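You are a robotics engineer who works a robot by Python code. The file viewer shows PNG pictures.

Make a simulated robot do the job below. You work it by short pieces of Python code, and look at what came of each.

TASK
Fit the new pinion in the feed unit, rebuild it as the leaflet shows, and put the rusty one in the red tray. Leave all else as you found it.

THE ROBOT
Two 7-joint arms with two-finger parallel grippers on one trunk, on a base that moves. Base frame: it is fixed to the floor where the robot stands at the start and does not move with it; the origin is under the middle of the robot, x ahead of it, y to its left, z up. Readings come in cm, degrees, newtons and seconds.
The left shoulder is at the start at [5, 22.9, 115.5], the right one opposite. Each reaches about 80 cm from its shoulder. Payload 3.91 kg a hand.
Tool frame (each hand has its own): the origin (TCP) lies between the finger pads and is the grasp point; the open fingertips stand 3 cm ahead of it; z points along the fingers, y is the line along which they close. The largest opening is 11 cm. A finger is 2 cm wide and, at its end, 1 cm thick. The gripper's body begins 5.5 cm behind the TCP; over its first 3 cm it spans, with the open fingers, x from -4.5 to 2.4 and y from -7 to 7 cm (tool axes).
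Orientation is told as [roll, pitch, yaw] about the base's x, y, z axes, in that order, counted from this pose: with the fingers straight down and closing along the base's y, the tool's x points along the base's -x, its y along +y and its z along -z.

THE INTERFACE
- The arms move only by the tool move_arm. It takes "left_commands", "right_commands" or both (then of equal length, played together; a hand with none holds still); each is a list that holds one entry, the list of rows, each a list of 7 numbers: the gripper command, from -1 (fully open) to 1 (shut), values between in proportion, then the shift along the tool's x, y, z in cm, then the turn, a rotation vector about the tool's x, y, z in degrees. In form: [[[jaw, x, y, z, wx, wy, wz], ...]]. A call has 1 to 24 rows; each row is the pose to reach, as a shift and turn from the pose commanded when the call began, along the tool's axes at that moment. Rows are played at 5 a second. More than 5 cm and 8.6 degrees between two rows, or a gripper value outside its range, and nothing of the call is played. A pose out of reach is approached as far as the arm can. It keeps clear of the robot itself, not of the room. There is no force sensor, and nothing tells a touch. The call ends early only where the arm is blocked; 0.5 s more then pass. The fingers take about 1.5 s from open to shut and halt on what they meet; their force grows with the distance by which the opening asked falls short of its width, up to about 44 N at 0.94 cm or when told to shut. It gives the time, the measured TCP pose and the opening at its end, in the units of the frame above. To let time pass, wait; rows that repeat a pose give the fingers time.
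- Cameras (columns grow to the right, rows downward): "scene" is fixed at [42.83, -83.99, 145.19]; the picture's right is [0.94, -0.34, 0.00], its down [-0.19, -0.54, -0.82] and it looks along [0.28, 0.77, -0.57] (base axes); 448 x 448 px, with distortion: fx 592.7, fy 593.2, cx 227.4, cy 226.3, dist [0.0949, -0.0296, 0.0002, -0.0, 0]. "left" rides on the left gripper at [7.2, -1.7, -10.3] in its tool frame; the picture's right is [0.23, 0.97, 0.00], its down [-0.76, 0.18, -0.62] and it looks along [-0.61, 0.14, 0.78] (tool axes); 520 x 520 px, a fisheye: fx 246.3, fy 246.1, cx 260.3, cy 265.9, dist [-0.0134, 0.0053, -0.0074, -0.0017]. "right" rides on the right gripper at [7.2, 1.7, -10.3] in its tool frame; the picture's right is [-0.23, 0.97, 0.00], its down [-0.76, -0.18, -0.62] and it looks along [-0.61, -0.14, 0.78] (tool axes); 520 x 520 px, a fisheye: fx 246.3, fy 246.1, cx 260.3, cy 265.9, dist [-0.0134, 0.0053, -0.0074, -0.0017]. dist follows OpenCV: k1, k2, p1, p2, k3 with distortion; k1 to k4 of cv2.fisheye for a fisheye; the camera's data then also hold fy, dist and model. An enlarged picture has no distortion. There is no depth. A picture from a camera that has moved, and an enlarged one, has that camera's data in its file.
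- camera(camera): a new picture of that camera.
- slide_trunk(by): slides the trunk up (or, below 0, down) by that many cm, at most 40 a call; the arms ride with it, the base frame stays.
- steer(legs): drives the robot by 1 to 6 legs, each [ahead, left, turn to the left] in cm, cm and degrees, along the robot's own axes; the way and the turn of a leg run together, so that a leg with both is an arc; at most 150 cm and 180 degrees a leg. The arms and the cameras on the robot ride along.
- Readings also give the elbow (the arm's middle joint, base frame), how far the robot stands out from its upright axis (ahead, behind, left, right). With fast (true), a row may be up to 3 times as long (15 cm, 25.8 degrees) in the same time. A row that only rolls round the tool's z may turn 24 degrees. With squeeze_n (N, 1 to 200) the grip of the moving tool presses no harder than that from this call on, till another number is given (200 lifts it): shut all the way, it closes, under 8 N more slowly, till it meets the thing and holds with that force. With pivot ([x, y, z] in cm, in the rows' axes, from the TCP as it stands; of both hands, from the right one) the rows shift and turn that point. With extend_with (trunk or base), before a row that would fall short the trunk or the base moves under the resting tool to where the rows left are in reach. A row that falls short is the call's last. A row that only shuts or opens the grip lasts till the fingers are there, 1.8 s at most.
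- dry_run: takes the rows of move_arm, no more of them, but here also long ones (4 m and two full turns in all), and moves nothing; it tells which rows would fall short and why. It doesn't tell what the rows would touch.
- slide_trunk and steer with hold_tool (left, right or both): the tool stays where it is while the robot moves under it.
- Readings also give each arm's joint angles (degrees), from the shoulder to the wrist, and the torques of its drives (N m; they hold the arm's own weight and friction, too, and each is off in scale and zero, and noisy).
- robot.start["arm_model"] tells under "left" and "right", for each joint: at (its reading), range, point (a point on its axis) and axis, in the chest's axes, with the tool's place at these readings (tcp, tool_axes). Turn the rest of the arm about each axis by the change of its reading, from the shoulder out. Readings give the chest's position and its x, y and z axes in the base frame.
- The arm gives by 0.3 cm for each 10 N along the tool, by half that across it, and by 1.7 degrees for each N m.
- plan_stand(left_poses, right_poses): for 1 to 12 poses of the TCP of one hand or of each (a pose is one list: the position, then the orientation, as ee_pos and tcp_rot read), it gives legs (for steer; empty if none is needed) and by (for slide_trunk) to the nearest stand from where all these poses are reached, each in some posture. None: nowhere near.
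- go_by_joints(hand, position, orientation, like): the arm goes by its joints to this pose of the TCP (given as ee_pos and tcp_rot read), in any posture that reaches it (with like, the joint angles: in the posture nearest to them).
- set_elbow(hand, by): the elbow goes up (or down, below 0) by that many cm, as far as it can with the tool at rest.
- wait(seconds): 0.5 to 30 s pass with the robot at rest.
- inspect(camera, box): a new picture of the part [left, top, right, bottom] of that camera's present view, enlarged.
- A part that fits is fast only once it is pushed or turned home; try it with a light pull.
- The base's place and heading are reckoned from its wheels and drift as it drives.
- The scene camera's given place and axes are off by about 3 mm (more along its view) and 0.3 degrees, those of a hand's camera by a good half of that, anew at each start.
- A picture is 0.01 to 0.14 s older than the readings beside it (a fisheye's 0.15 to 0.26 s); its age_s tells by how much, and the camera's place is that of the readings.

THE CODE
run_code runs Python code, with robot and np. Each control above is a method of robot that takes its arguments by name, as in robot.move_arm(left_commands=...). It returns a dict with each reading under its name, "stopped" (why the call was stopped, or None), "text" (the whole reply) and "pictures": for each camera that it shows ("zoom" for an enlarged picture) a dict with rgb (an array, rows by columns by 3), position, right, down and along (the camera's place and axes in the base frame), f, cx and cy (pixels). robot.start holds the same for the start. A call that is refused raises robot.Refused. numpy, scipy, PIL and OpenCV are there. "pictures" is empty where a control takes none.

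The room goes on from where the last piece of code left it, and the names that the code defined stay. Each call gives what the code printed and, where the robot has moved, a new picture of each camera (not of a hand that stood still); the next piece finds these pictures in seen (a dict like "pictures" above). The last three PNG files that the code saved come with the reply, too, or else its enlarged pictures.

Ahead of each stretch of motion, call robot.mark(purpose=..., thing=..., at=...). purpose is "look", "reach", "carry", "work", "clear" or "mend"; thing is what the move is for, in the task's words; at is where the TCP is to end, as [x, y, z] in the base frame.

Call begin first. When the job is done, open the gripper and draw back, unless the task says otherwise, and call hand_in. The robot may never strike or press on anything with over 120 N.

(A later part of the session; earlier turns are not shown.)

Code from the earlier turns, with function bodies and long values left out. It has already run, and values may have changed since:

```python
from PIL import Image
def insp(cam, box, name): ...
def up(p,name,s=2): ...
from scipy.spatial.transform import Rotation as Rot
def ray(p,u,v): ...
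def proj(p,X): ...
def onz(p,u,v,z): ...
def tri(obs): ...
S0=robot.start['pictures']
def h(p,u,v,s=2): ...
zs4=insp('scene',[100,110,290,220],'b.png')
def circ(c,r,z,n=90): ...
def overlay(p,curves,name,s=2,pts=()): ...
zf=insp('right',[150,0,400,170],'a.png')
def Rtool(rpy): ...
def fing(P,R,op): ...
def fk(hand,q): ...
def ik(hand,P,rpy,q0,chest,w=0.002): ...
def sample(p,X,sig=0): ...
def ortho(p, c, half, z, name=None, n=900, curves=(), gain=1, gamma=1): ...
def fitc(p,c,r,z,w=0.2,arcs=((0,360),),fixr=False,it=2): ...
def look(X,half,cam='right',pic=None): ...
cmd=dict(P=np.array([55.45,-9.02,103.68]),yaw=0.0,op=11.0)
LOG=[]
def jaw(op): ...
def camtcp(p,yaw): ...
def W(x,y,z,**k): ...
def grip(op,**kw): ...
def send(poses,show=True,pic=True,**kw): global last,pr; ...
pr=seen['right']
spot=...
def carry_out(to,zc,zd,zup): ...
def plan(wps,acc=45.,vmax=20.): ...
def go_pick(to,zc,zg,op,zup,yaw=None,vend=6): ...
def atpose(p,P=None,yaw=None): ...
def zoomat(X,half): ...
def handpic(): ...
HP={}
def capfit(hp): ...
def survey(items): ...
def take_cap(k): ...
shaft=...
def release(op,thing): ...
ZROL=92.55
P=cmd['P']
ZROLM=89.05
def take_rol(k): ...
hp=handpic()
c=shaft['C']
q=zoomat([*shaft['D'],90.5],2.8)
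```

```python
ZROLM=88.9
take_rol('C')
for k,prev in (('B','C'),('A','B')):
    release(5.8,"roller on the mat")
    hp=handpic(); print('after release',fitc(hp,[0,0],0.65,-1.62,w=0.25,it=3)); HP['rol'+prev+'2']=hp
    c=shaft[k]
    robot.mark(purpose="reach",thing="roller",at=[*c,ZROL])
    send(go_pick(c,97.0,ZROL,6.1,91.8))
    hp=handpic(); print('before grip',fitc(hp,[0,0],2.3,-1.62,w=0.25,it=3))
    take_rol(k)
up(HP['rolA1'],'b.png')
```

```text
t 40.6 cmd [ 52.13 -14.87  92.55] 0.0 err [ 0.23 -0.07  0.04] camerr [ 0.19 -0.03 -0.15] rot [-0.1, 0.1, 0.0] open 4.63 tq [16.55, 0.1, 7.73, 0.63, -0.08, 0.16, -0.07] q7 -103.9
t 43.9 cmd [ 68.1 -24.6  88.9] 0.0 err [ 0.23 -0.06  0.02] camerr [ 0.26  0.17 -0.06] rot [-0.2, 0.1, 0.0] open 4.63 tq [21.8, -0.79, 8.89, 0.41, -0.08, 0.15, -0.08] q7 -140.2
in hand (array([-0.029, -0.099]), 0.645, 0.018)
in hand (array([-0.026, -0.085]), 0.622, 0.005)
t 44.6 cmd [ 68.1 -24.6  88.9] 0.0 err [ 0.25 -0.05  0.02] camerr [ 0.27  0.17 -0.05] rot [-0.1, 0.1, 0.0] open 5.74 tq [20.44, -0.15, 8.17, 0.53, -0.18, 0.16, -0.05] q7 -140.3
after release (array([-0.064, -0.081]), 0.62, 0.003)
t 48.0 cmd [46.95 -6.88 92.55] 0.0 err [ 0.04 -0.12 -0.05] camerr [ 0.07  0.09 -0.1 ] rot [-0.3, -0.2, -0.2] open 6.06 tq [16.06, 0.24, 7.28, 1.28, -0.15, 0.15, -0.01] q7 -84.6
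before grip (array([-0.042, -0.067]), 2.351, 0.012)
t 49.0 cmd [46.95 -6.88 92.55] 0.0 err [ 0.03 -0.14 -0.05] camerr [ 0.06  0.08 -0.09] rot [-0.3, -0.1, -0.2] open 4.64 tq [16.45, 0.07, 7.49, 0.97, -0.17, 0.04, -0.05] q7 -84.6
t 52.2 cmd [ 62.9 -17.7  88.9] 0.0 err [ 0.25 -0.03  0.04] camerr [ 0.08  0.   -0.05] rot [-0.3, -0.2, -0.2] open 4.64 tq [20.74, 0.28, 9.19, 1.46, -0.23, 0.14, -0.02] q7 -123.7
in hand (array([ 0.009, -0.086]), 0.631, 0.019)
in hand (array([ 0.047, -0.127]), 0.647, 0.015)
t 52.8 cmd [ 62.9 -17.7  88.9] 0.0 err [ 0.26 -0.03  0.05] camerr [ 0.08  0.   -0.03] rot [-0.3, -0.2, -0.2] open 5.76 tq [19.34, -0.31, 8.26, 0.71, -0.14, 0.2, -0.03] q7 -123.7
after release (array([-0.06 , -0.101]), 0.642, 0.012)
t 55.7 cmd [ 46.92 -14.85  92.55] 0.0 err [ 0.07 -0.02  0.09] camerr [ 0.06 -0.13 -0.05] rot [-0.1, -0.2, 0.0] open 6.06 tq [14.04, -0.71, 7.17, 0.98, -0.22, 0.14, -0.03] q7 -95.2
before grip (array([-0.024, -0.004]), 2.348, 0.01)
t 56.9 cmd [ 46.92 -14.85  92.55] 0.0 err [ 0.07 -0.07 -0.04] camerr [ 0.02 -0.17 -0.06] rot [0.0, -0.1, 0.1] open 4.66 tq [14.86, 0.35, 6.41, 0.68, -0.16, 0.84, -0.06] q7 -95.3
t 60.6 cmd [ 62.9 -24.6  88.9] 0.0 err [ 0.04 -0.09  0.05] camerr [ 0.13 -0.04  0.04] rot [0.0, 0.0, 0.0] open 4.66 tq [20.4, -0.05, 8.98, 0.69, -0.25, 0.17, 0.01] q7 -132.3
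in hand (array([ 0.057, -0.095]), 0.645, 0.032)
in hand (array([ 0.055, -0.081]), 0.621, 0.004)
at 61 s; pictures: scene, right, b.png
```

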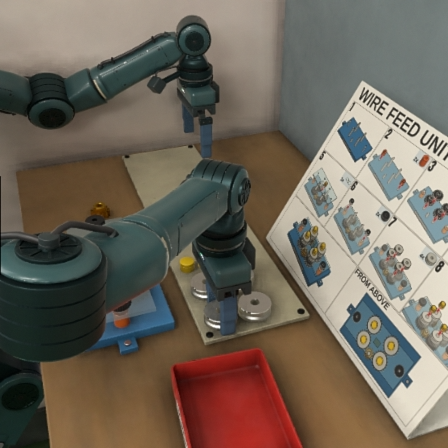

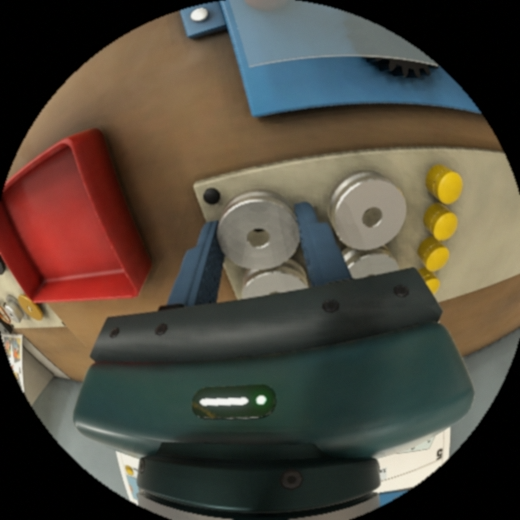

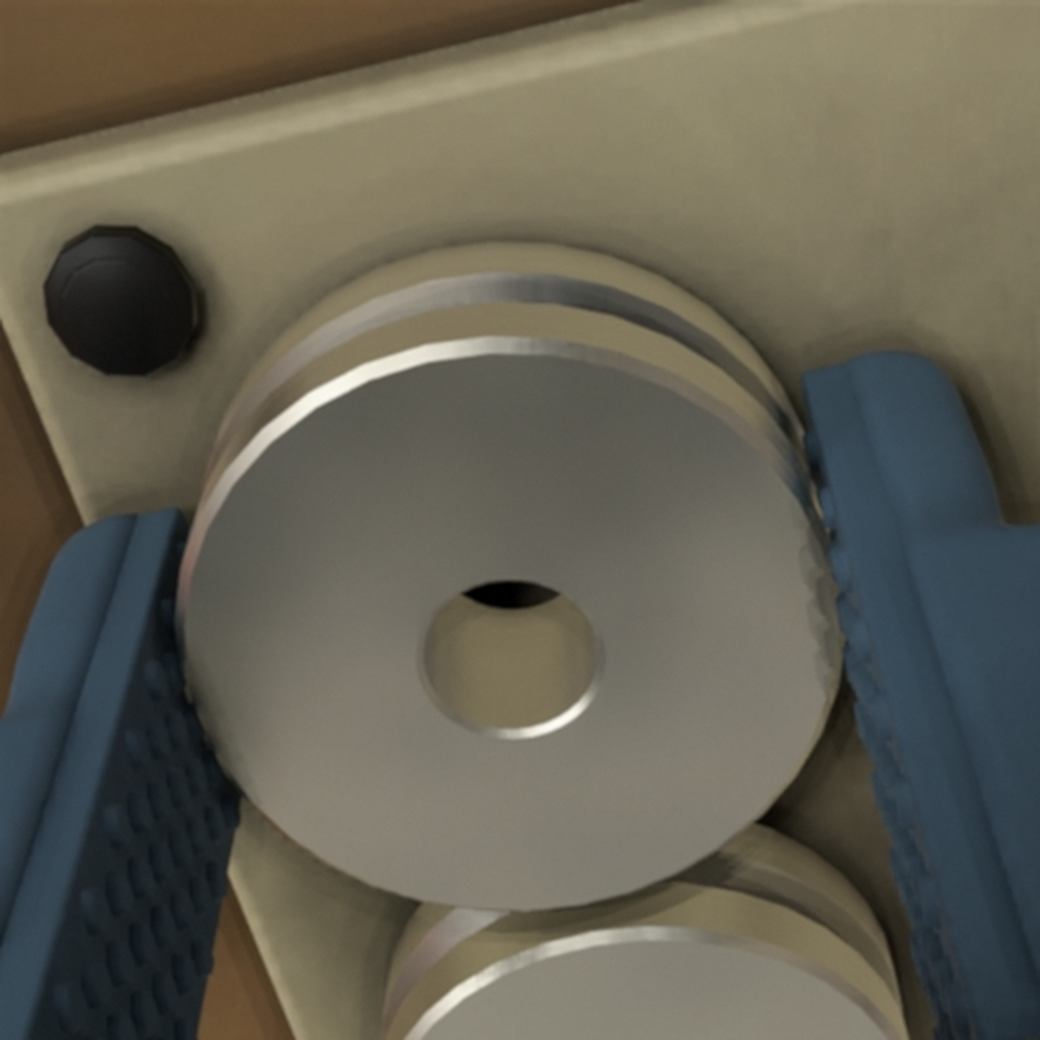

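```python
CAMT=np.array([7.2,1.785,-10.3])
nuts={'R':np.array([49.49,-21.02]),'L':np.array([49.53,-0.75])}
def send(poses,show=True,pic=True,**kw):
    global last,pr
    for i in range(0,len(poses),24):
        ch=poses[i:i+24]; R=Rtool([0,0,cmd['yaw']]); rows=[]
        for x,y,z,yw,op in ch:
            d=R.T@(np.array([x,y,z])-cmd['P'])
            rows.append([jaw(op),*map(float,d),0.,0.,float(cmd['yaw']-yw)])
        last=robot.move_arm(right_commands=[rows],**kw)
        x,y,z,yw,op=ch[-1]; cmd.update(P=np.array([x,y,z],float),yaw=float(yw),op=float(op))
        if last['stopped']:
            print(last['text']); raise RuntimeError('stopped: '+str(last['stopped']))
    e=np.array(last['right_ee_pos'])-cmd['P']; ec=np.zeros(3)*np.nan
    if pic:
        pr=robot.camera(camera='right')['pictures']['right']; ec=camtcp(pr,yw)-cmd['P']
    LOG.append((cmd['P'].copy(),yw,op,e,ec,last['right_tcp_rot'],last['right_opening'],last['right_joint torques'],last['right_joint angles']))
    if show: print('t',last['clock'],'cmd',cmd['P'].round(2),round(yw,1),'err',e.round(2),'camerr',ec.round(2),'rot',last['right_tcp_rot'],'open',last['right_opening'],'tq',last['right_joint torques'],'q7',last['right_joint angles'][6])
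    return last
def with_yaw(ps,y1,i0,i1):
    y0=cmd['yaw']; out=[]; n=i1-i0
    w=np.ones(n); w[0]=w[-1]=0.55; cs=np.r_[0,np.cumsum(w)]/w.sum()
    for i,p in enumerate(ps):
        t=cs[int(np.clip(i+1-i0,0,n))]; out.append((*p[:3],y0+(y1-y0)*t,p[4]))
    return out
release(5.8,"roller on the mat")
hp=handpic(); print('after release',fitc(hp,[0,0],0.65,-1.62,w=0.25,it=3)); HP['rolA2']=hp
ZNUT=92.9
c=nuts['R']; P=cmd['P']
ps=plan([W(P[0],P[1],96.3,r=(4,5),v=12),W(*c,96.3,r=(4,1.2),op=4.7,v=7),W(*c,ZNUT,v=5)])
ps=with_yaw(ps,-270,2,len(ps)-2); print(np.round(ps,1))
robot.mark(purpose="reach",thing="black thumb nut (right)",at=[*c,ZNUT])
send(ps)
print(last['text'])
hp=handpic(); print('nut in tool frame',fitc(hp,[0,0],0.43,-2.1,w=0.2,it=3)); overlay(hp,[circ([0,0],0.43,-2.1),circ([0,0],1.5,-2.1)],'a.png')
```

```text
t 61.2 cmd [ 62.9 -24.6  88.9] 0.0 err [0.09 0.01 0.11] camerr [0.12 0.09 0.08] rot [0.0, -0.1, 0.0] open 5.76 tq [19.0, 0.15, 8.32, 0.36, -0.17, 0.18, -0.07] q7 -132.4
after release (array([-0.071,  0.05 ]), 0.611, 0.004)
[[  62.9  -24.6   89.8    0.     5.8]
 [  62.9  -24.6   92.1    0.     5.8]
 [  62.5  -24.5   94.3  -13.4    5.8]
 [  61.3  -24.2   95.6  -37.7    5.7]
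 [  59.8  -23.8   96.2  -62.     5.5]
 [  58.3  -23.4   96.3  -86.4    5.4]
 [  57.   -23.    96.3 -110.7    5.3]
 [  55.7  -22.7   96.3 -135.     5.2]
 [  54.4  -22.3   96.3 -159.3    5.1]
 [  53.1  -22.    96.3 -183.6    5. ]
 [  51.8  -21.6   96.2 -208.     4.9]
 [  50.6  -21.3   96.1 -232.3    4.8]
 [  49.7  -21.1   95.6 -256.6    4.7]
 [  49.5  -21.    94.6 -270.     4.7]
 [  49.5  -21.    93.6 -270.     4.7]
 [  49.5  -21.    92.9 -270.     4.7]]
Traceback (most recent call last):
  File "code26", line 34, in <module>
    send(ps)
    ~~~~^^^^
  File "code26", line 11, in send
    last=robot.move_arm(right_commands=[rows],**kw)
Refused: row 3 steps farther than a row can; nothing moved
at 61 s; pictures: scene, right, 167_zoom.png
```

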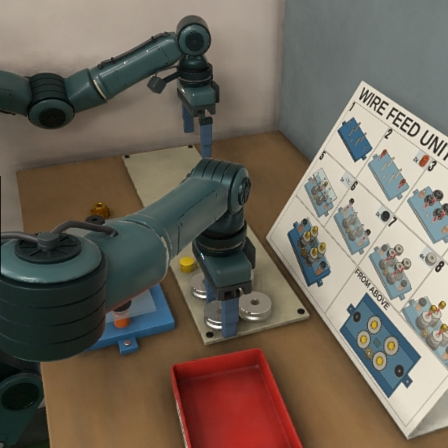

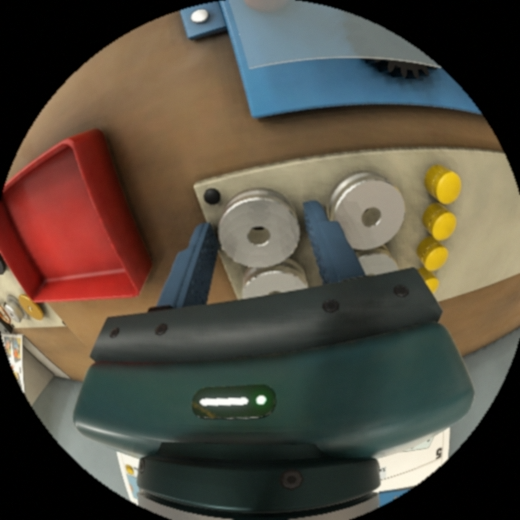

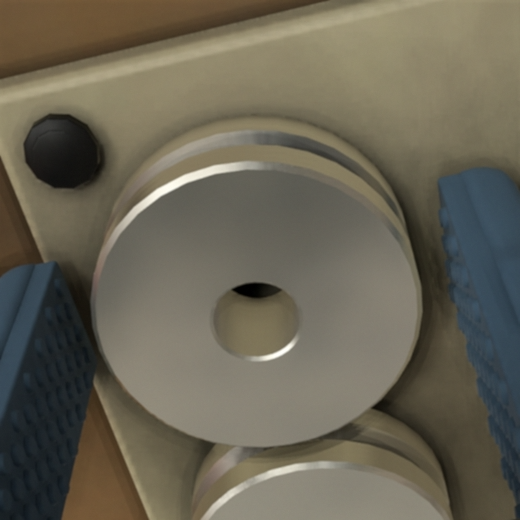

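```python
ps=plan([W(P[0],P[1],96.5,r=(4,5),v=12),W(*c,96.5,r=(4,1.2),op=4.7,v=6),W(*c,ZNUT,v=4)])
ps=with_yaw(ps,-270,2,len(ps)-2); print(np.round(ps,1)[:,3])
robot.mark(purpose="reach",thing="black thumb nut (right)",at=[*c,ZNUT])
send(ps,fast=True)
print(last['text'])
hp=handpic(); print('nut in tool frame',fitc(hp,[0,0],0.43,-2.1,w=0.2,it=3)); overlay(hp,[circ([0,0],0.43,-2.1),circ([0,0],1.5,-2.1)],'a.png')
```

```text
[   0.     0.   -11.3  -31.9  -52.6  -73.2  -93.8 -114.4 -135.  -155.6
 -176.2 -196.8 -217.4 -238.1 -258.7 -270.  -270.  -270. ]
t 65.2 cmd [ 49.49 -21.02  92.9 ] -270.0 err [-0.04 -0.06  0.  ] camerr [ 0.14 -0.15  0.16] rot [-0.2, 0.1, 90.1] open 4.77 tq [13.96, -0.51, 7.13, 1.27, -0.22, 0.11, -0.08] q7 160.1
clock: 65.2
left_ee_pos: [74.42, 23.0, 92.44]
left_tcp_rot: [0.0, 0.0, 0.0]
left_opening: 11.01
left_joint angles: [58.9, 11.7, -20.9, 61.2, 26.5, -115.1, 13.3]
left_joint torques: [16.73, 2.14, 0.82, 4.45, -0.1, -0.05, -0.04]
left_elbow: [46.85, 28.46, 100.42]
right_ee_pos: [49.45, -21.08, 92.9]
right_tcp_rot: [-0.2, 0.1, 90.1]
right_opening: 4.77
right_joint angles: [96.3, 58.9, -102.5, 129.3, -92.1, 82.4, 160.1]
right_joint torques: [13.96, -0.51, 7.13, 1.27, -0.22, 0.11, -0.08]
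right_elbow: [37.34, -48.61, 116.01]
right joints allow a turn about the tool's z of: [10.0, -330.0]
trunk travel left (down, up): [-36.4, 13.9]
robot x, y, heading: [14.83, 0.01, -0.0]
stands out: [64.0, 29.5, 34.7, 54.7]
chest position: [14.86, 0.07, 114.52]
chest axes: [[1.0, -0.0004, 0.0], [0.0004, 1.0, 0.0003], [0.0, -0.0003, 1.0]]
nut in tool frame (array([-0.029,  0.085]), 0.422, 0.012)
at 65 s; pictures: scene, right, a.png
```

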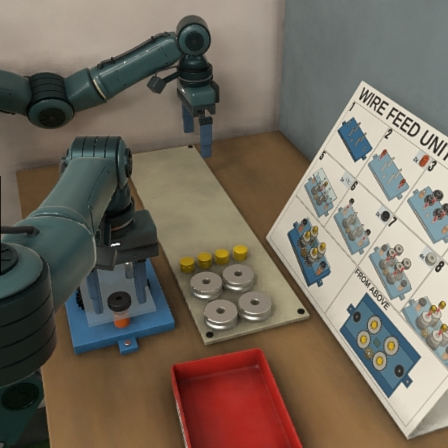

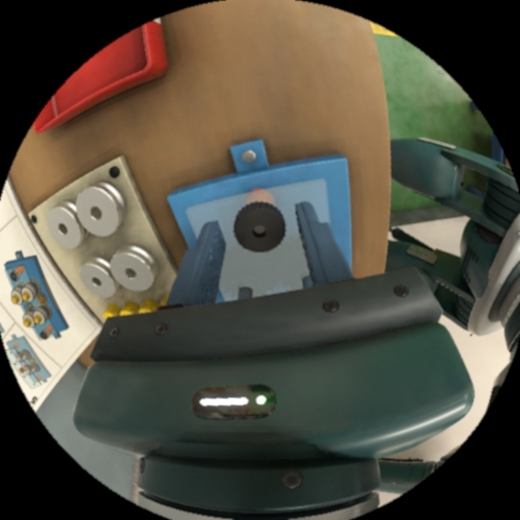

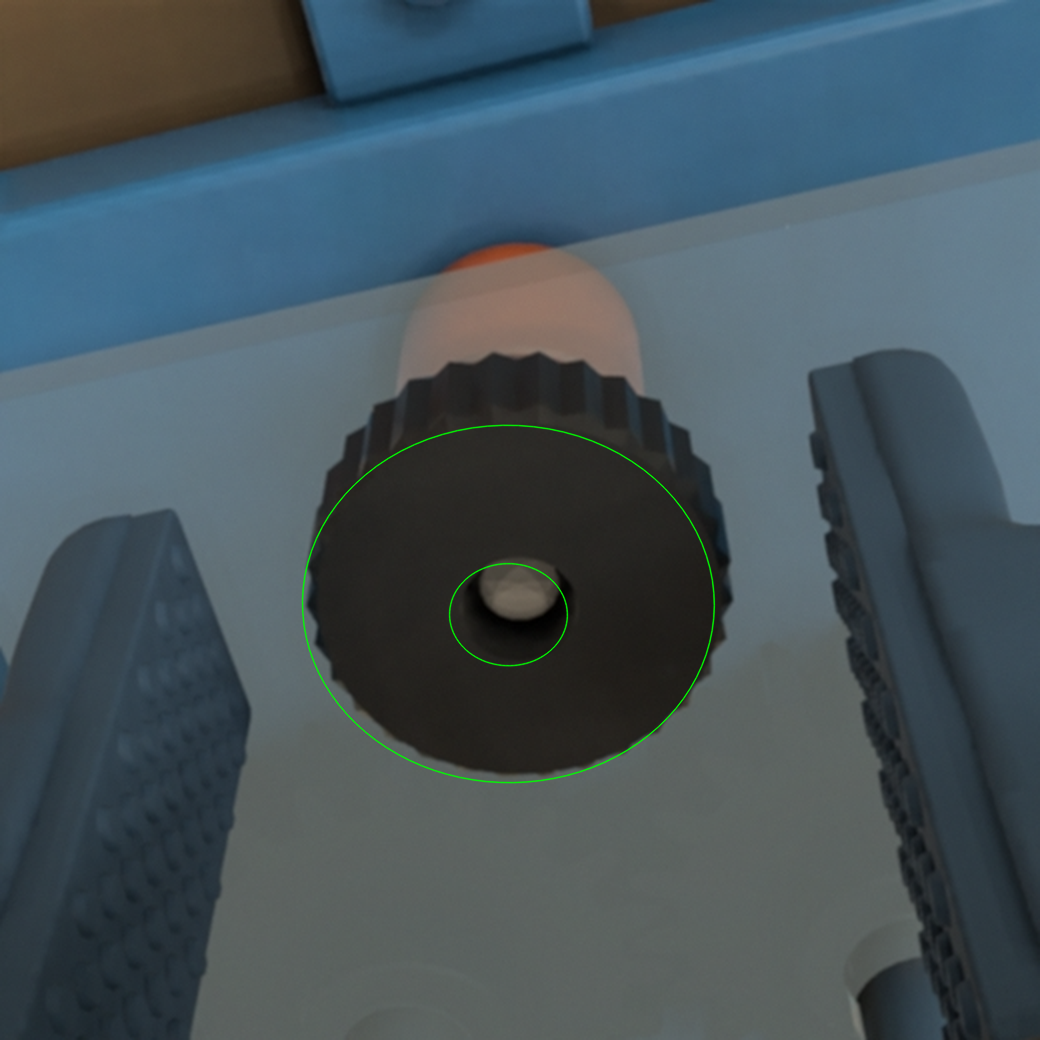

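```python
for u,v in [(634,240),(631,320),(652,230),(648,325),(668,70),(660,140)]:
    print((u,v),onz(*h(zf,u,v),0).round(1),onz(*h(zf,u,v),10).round(1))
o,dd=ray(*h(zs4,855,10)); print('corner ray',[(o+dd*(x-o[0])/dd[0]).round(1) for x in (97,98,99,100)])
zw=insp('scene',[0,20,160,180],'a.png'); up(zw,'a.png')
im=Image.fromarray(S0['right']['rgb']).crop((300,0,420,140)).resize((960,1120),Image.LANCZOS); im.save('b.png')
lp=robot.camera(camera='left')['pictures']['left']; up(lp,'c.png')
print([ (l[0].round(1).tolist(),l[8]) for l in LOG[-6:]])
```

```text
(634, 240) [21.  32.2  0. ] [22.1 28.8 10. ]
(631, 320) [40.9 32.3  0. ] [40.2 28.8 10. ]
(652, 230) [20.1 37.5  0. ] [21.3 33.6 10. ]
(648, 325) [43.7 38.4  0. ] [42.8 34.4 10. ]
(668, 70) [-5.7 38.7  0. ] [-2.2 34.6 10. ]
(660, 140) [ 4.1 38.   0. ] [ 6.6 34.  10. ]
corner ray [array([97. , 31.6, 98.6]), array([98. , 33.8, 97.8]), array([99. , 35.9, 96.9]), array([100.,  38.,  96.])]
[([62.9, -17.7, 88.9], [86.6, 39.6, -98.6, 95.2, -93.9, 79.6, -123.7]), ([46.9, -14.8, 92.6], [93.5, 47.7, -100.1, 132.5, -93.5, 82.9, -95.2]), ([46.9, -14.8, 92.6], [93.4, 47.6, -100.0, 132.4, -93.5, 82.9, -95.3]), ([62.9, -24.6, 88.9], [89.2, 49.2, -100.3, 96.7, -92.0, 79.2, -132.3]), ([62.9, -24.6, 88.9], [89.3, 49.2, -100.3, 96.7, -91.9, 79.3, -132.4]), ([49.5, -21.0, 92.9], [96.3, 58.9, -102.5, 129.3, -92.1, 82.4, 160.1])]
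at 65 s; pictures: a.png, b.png, c.png
```

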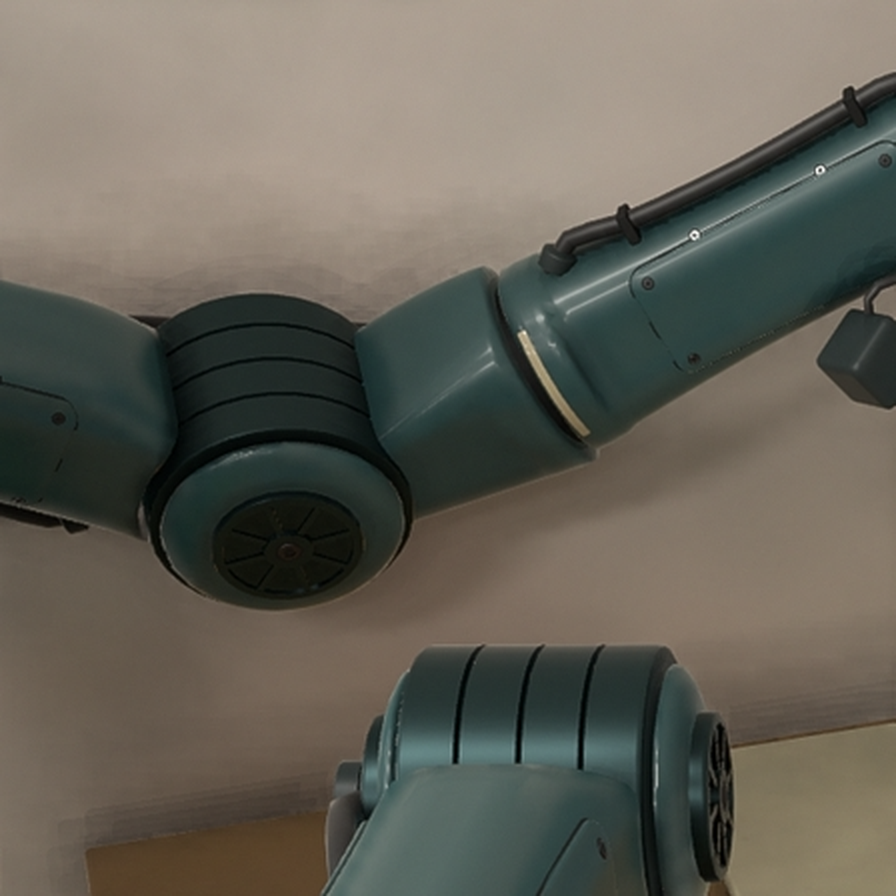

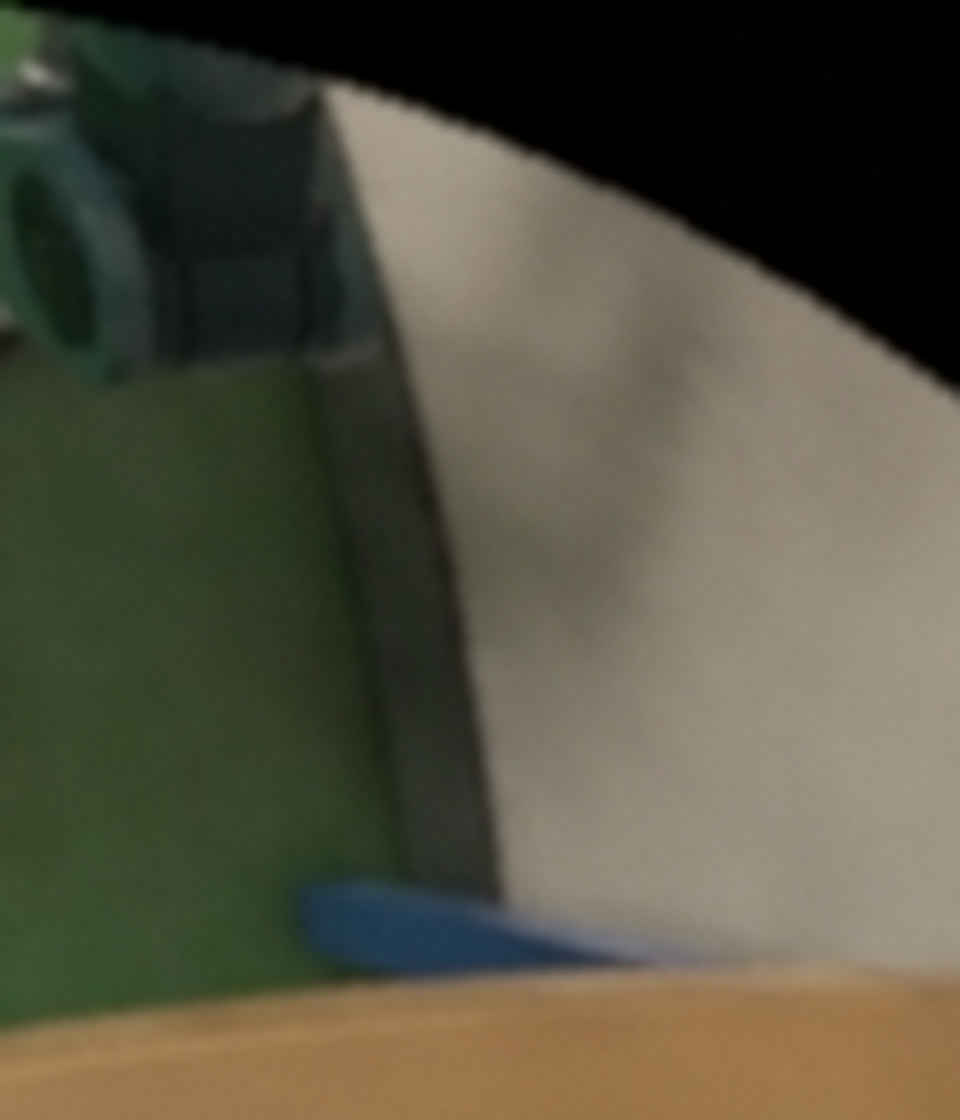

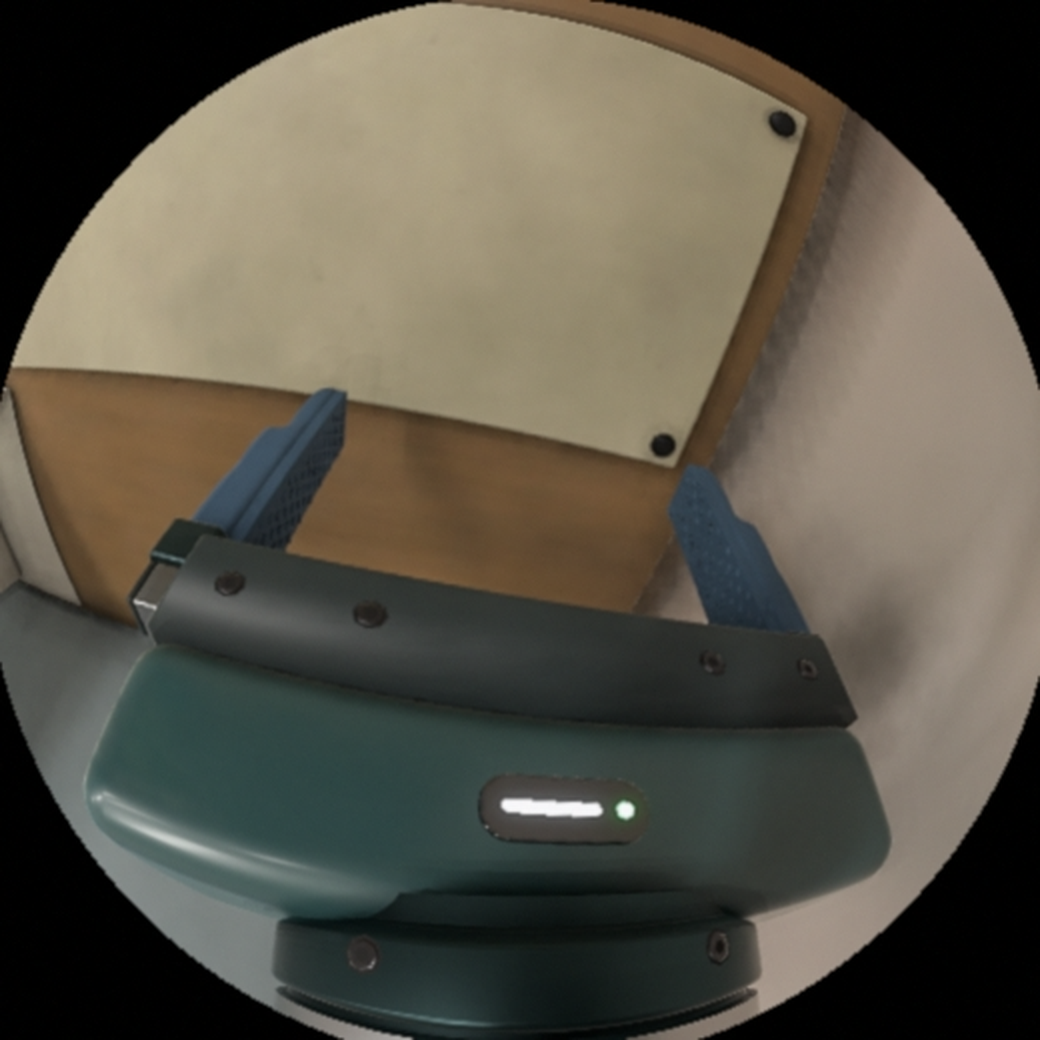

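```python
chest=np.array(last['chest position'])
ql=[56.0,7.0,-12.0,61.0,15.0,-88.0,8.0]
Pl,Rl,pts=fk('left',np.array(ql)); Pl=Pl+chest
rpy=Rot.from_matrix(Rl@np.diag([-1.,1,-1])).as_euler('xyz',degrees=True)
print(Pl.round(1),rpy.round(1),(pts+chest).round(1))
robot.mark(purpose="clear",thing="idle left arm, away from the side wall",at=list(map(float,Pl)))
rl=robot.go_by_joints(hand='left',position=list(map(float,Pl)),orientation=list(map(float,rpy)),like=ql)
print(rl['text'])
pr=robot.camera(camera='right')['pictures']['right']
hp=handpic(); print('nut in tool frame',fitc(hp,[0,0],0.43,-2.1,w=0.2,it=3)); HP['nutR0']=hp
```

```text
[82.9 22.  93.1] [ -3.8 -27.1   1.3] [[ 19.9  16.5 114.5]
 [ 19.9  23.  114.5]
 [ 27.5  24.1 109.4]
 [ 46.5  26.3  98.9]
 [ 56.   25.6 101.3]
 [ 74.3  23.1 110. ]
 [ 76.8  22.8 105.1]]
clock: 66.6
left_ee_pos: [83.03, 22.09, 93.26]
left_tcp_rot: [-3.5, -27.1, 1.4]
left_opening: 11.01
left_joint angles: [56.3, 7.0, -12.2, 60.9, 14.9, -88.3, 8.3]
left_joint torques: [16.23, 1.52, 0.04, 5.42, -0.09, 0.44, 0.0]
left_elbow: [46.68, 26.5, 98.77]
right_ee_pos: [49.45, -21.07, 92.94]
right_tcp_rot: [-0.2, 0.1, 90.1]
right_opening: 4.77
right_joint angles: [96.5, 59.0, -102.4, 129.4, -91.8, 82.6, 160.0]
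right_joint torques: [14.08, -0.67, 6.98, 0.63, -0.2, 0.16, -0.05]
right_elbow: [37.29, -48.36, 115.8]
trunk travel left (down, up): [-36.4, 13.9]
robot x, y, heading: [14.83, 0.01, -0.0]
stands out: [70.3, 29.5, 31.8, 54.7]
chest position: [14.87, 0.11, 114.26]
chest axes: [[1.0, -0.0004, 0.0], [0.0004, 1.0, -0.0001], [0.0, 0.0001, 1.0]]
nut in tool frame (array([0.06 , 0.061]), 0.427, 0.01)
at 67 s; pictures: scene, left, 178_zoom.png
```

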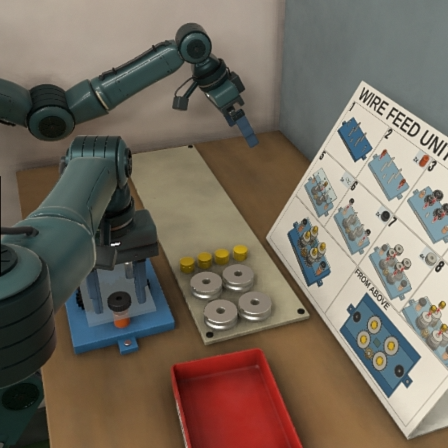

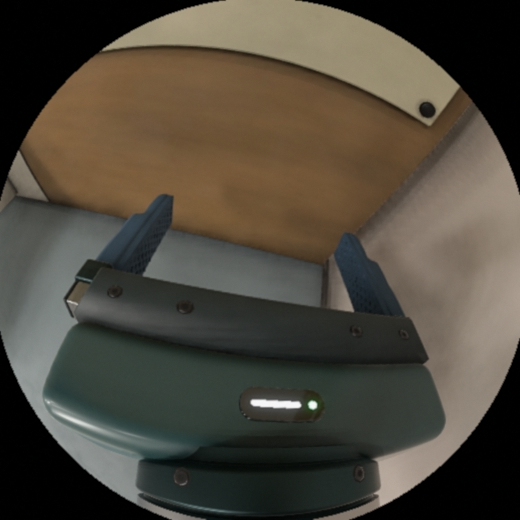

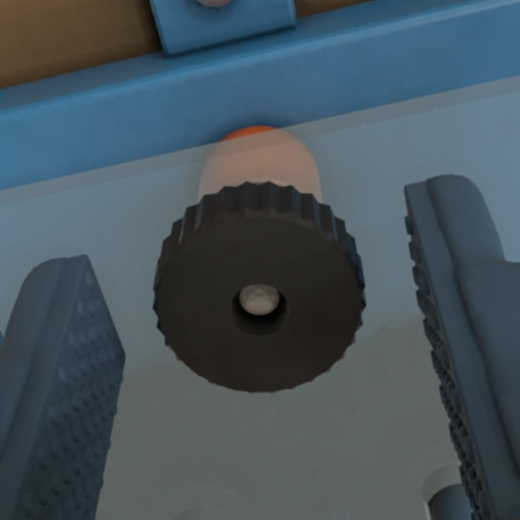

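```python
def roll(y1,z1=None,step=22.,first=(8,15),lastw=(10,)):
    y0=cmd['yaw']; tot=abs(y1-y0); sg=np.sign(y1-y0)
    mid=tot-sum(first)-sum(lastw); n=int(np.ceil(mid/step))
    cs=np.cumsum(list(first)+[mid/n]*n+list(lastw)); P=cmd['P']; z1=P[2] if z1 is None else z1
    return [(P[0],P[1],P[2]+(z1-P[2])*a/tot,y0+sg*a,cmd['op']) for a in cs]
robot.mark(purpose="work",thing="unscrew black thumb nut (right)",at=list(map(float,cmd['P'])))
grip(0); HP['nutR1']=handpic(); up(HP['nutR1'],'a.png')
send(roll(50))
HP['nutR2']=hp=handpic(); up(hp,'b.png'); print('nut in tool frame',fitc(hp,[0,0],0.43,-2.1,w=0.2,it=3))
zz=insp('scene',[90,275,150,335],'c.png'); overlay(zz,[circ([49.6,-21.16],1.5,90.8),circ([49.6,-21.16],1.6,89.8)],'c.png')
print(last['chest position'],last['stands out'])
```

```text
t 67.5 cmd [ 49.49 -21.02  92.9 ] -270.0 err [-0.07 -0.08  0.  ] camerr [-0.02 -0.11  0.03] rot [-0.1, 0.2, 90.1] open 3.04 tq [14.07, -1.12, 7.85, -0.17, -0.45, 0.07, -0.03] q7 160.0
t 71.5 cmd [ 49.49 -21.02  92.9 ] 50.0 err [ 0.03 -0.16  0.17] camerr [ 0.08 -0.03  0.18] rot [-0.2, 0.1, 50.1] open 3.04 tq [12.92, -1.72, 7.5, 0.67, -0.36, -0.44, -0.1] q7 -159.9
nut in tool frame (array([0.088, 0.011]), 0.427, 0.01)
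[14.9, 0.0, 114.34] [70.3, 29.5, 31.7, 54.7]
at 71 s; pictures: scene, right, a.png, b.png, c.png
```

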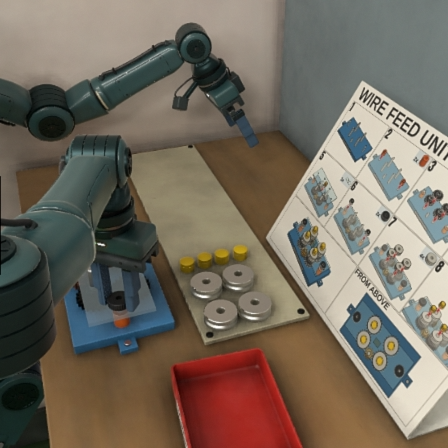

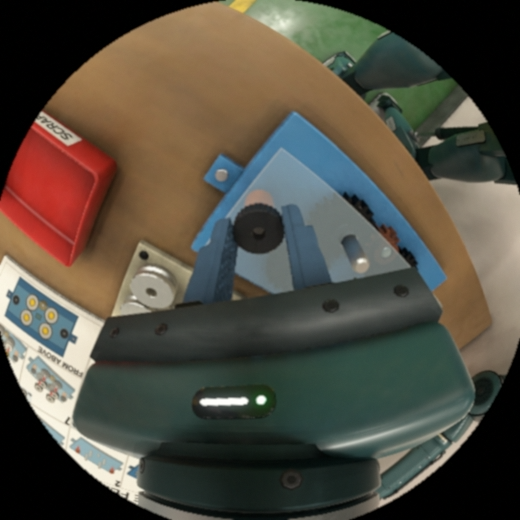

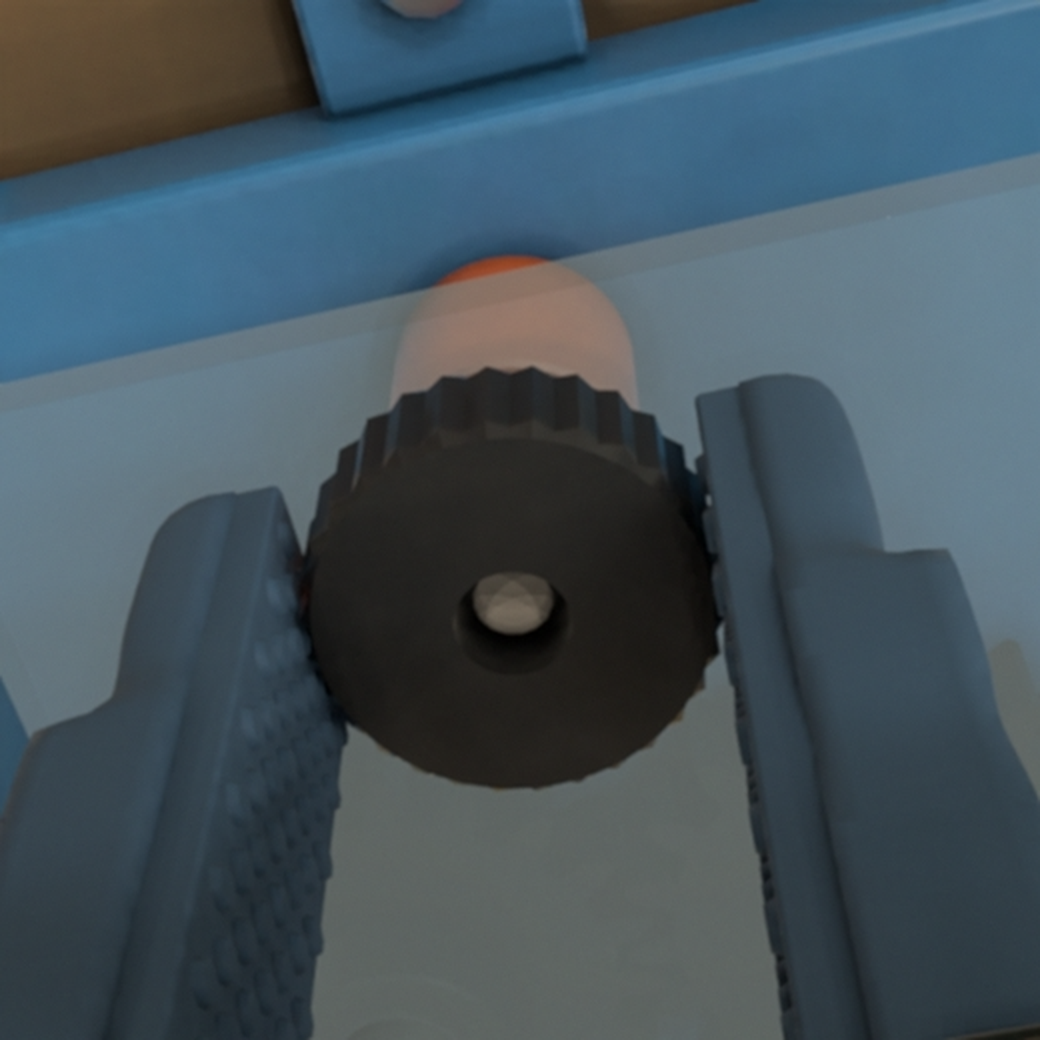

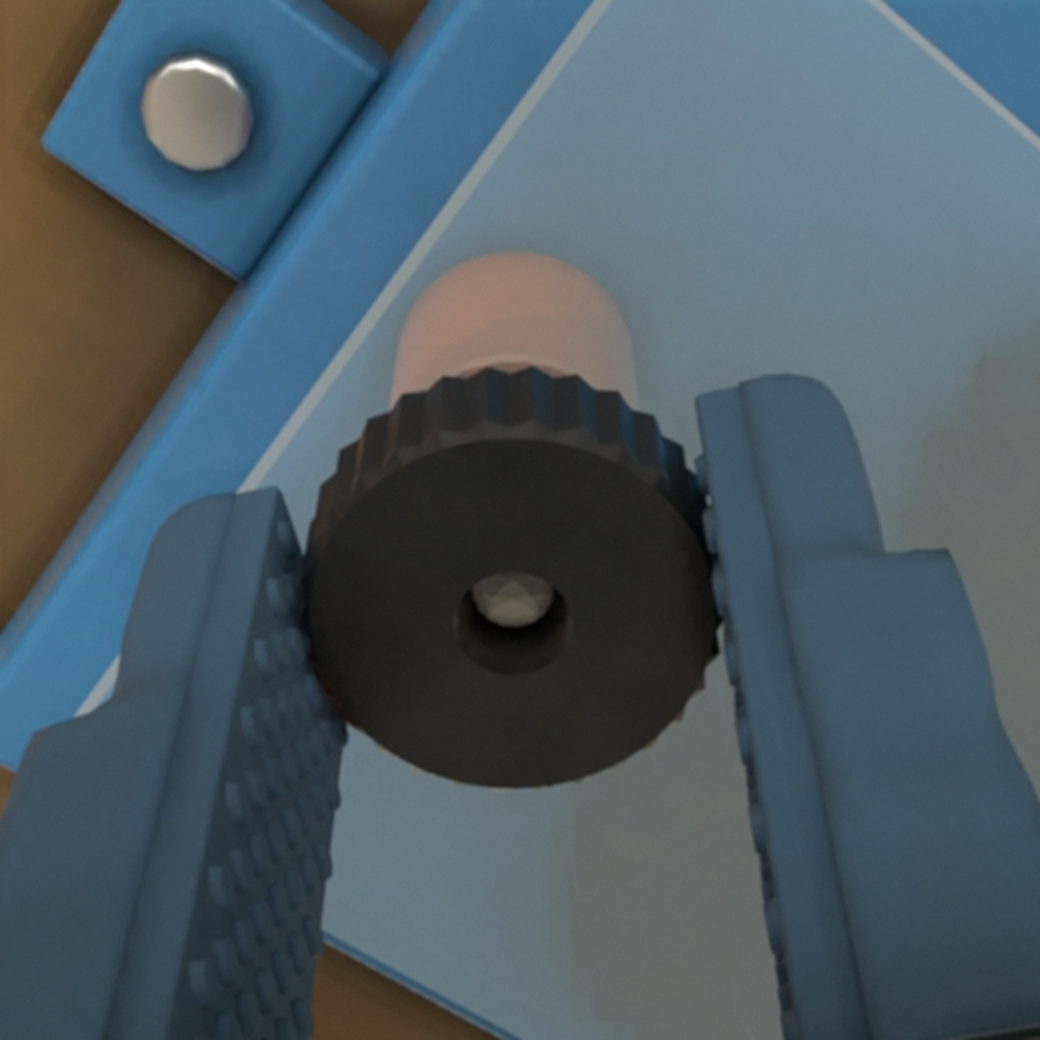

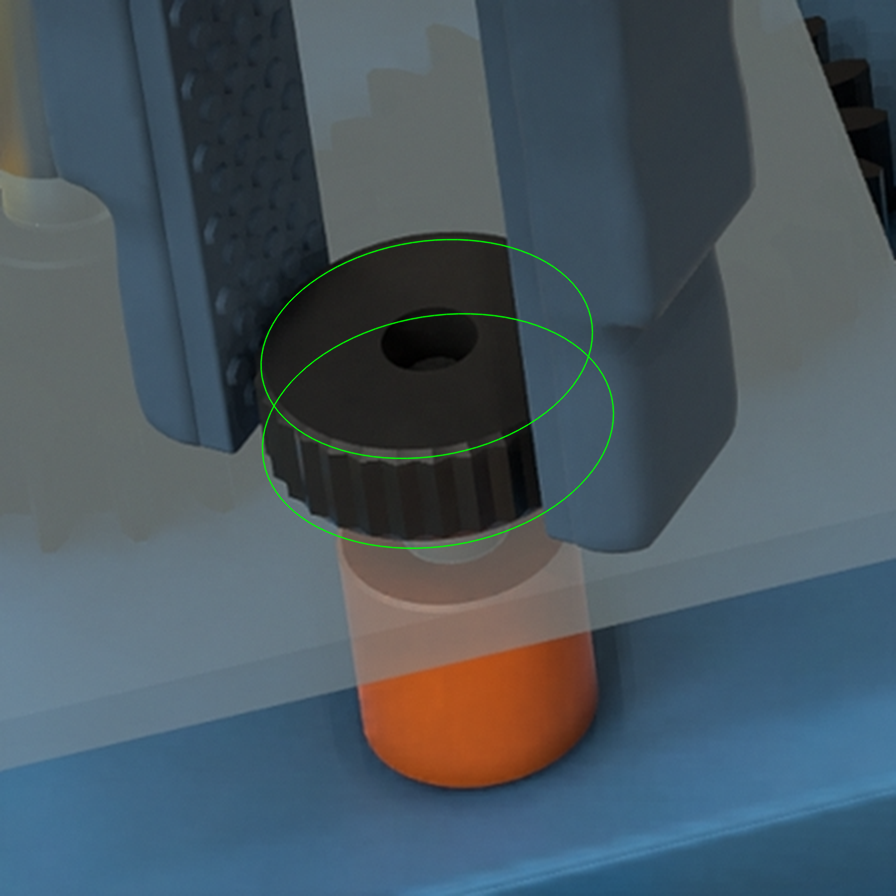

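```python
P=cmd['P'].copy()
robot.mark(purpose="work",thing="light pull on the thumb nut (right)",at=[P[0],P[1],P[2]+0.45])
send([(P[0],P[1],P[2]+0.45,cmd['yaw'],0)])
hp=handpic(); up(hp,'b.png')
zz=insp('scene',[90,275,150,335],'c.png'); overlay(zz,[circ([49.6,-21.16],1.5,90.8),circ([49.6,-21.16],1.6,89.8)],'c.png')
```

```text
t 71.9 cmd [ 49.49 -21.02  93.35] 50.0 err [ 0.03 -0.16 -0.28] camerr [ 0.08 -0.03 -0.27] rot [-0.1, 0.1, 50.1] open 3.04 tq [19.11, -1.34, 11.42, 0.75, -0.25, -0.02, 0.02] q7 -159.8
at 72 s; pictures: scene, b.png, c.png
```

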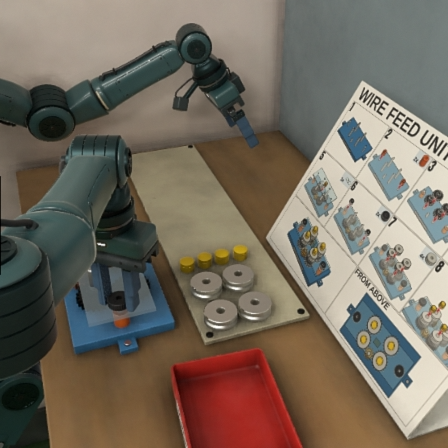

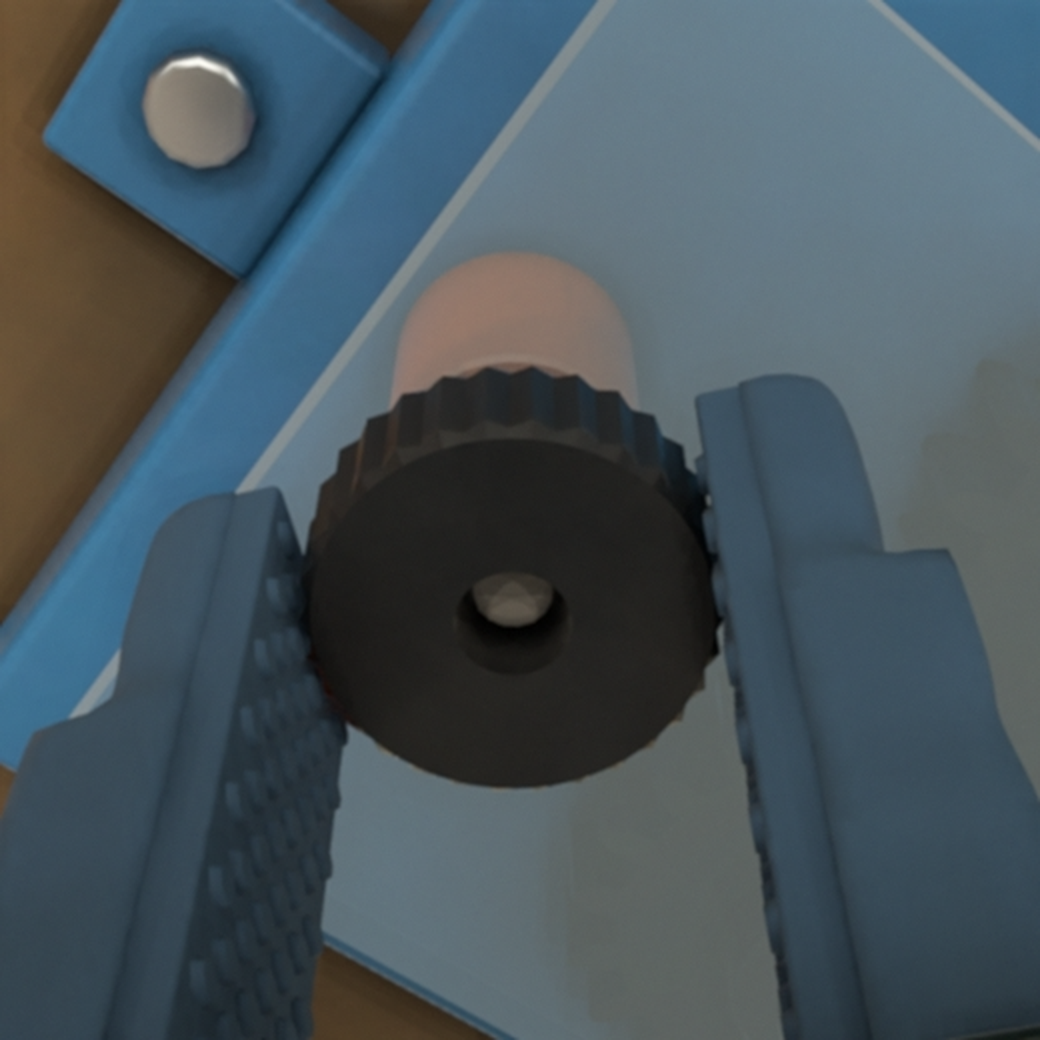

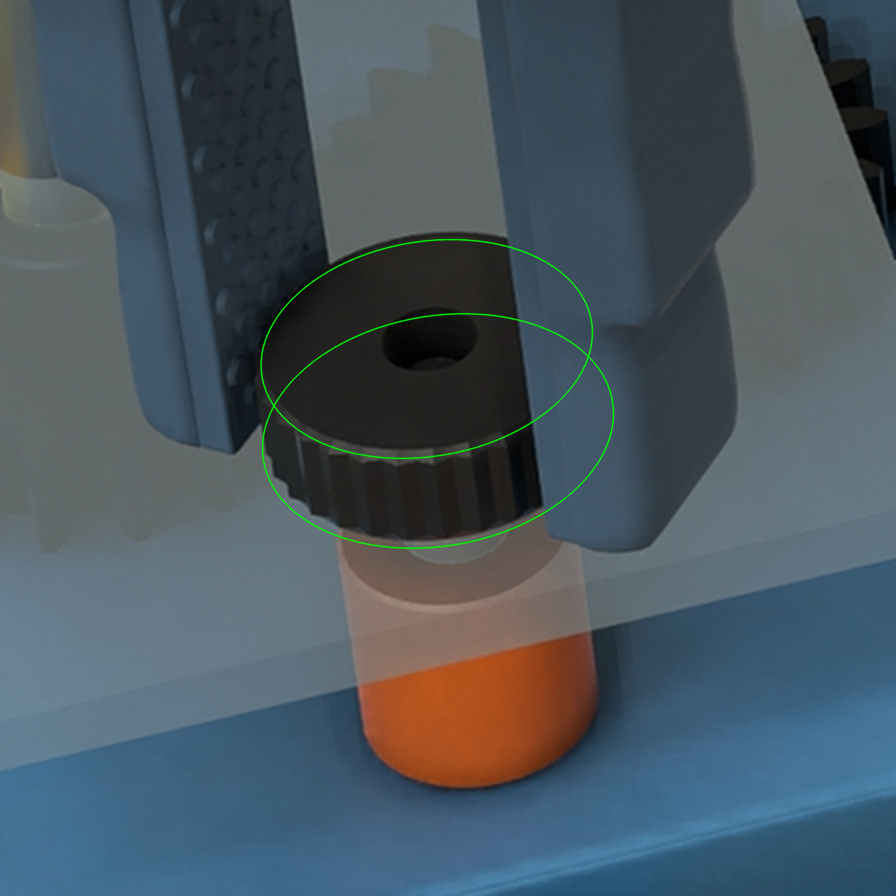

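```python
def send_try(ps,**k):
    try: return send(ps,**k)
    except robot.Refused as e:
        print('refused:',e,'-> fast'); return send(ps,fast=True,**k)
def rewind(y1,z,op=4.3,xy=None):
    P=cmd['P'].copy()
    if xy is not None: P[:2]=xy
    y0=cmd['yaw']
    send([(P[0],P[1],z,y0,op),(P[0],P[1],z,y0,op)],show=False,pic=False)
    send(roll(y1,step=23.9,first=(14,),lastw=(12,)))
def nutstate():
    hp=handpic(); print('   nut in tool frame',fitc(hp,[0,0],0.43,-2.1,w=0.2,it=3),'chest',last['chest position'],'left out',last['stands out'][2]); return hp
robot.mark(purpose="work",thing="unscrew black thumb nut (right)",at=[*nuts['R'],93.45])
rewind(-270,93.01); nutstate()
grip(0)
send_try(roll(50,z1=93.45)); hp=nutstate(); up(hp,'b.png')
zz=insp('scene',[90,275,150,335],'c.png'); overlay(zz,[circ([49.6,-21.16],1.5,90.8),circ([49.6,-21.16],1.6,89.8)],'c.png')
```

```text
t 76.3 cmd [ 49.49 -21.02  93.01] -270.0 err [-0.05 -0.02  0.16] camerr [ 0.17 -0.03  0.16] rot [0.1, 0.3, 89.7] open 4.26 tq [13.54, -1.23, 7.14, 0.46, -0.12, 0.23, -0.08] q7 160.6
   nut in tool frame (array([0.048, 0.009]), 0.426, 0.008) chest [14.81, 0.18, 114.61] left out 31.8
t 77.0 cmd [ 49.49 -21.02  93.01] -270.0 err [-0.09 -0.02  0.15] camerr [ 0.01 -0.05  0.1 ] rot [0.2, 0.3, 89.8] open 3.03 tq [14.64, -1.41, 7.41, -0.01, -0.37, 0.18, -0.01] q7 160.5
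t 80.9 cmd [ 49.49 -21.02  93.45] 50.0 err [-0.01 -0.06 -0.23] camerr [ 0.12 -0.16 -0.31] rot [0.1, -0.1, 49.9] open 3.03 tq [17.57, -0.89, 9.48, 0.51, -0.26, 0.17, 0.02] q7 -159.8
   nut in tool frame (array([0.03 , 0.012]), 0.406, 0.012) chest [14.93, 0.09, 114.48] left out 31.7
at 81 s; pictures: scene, b.png, c.png
```

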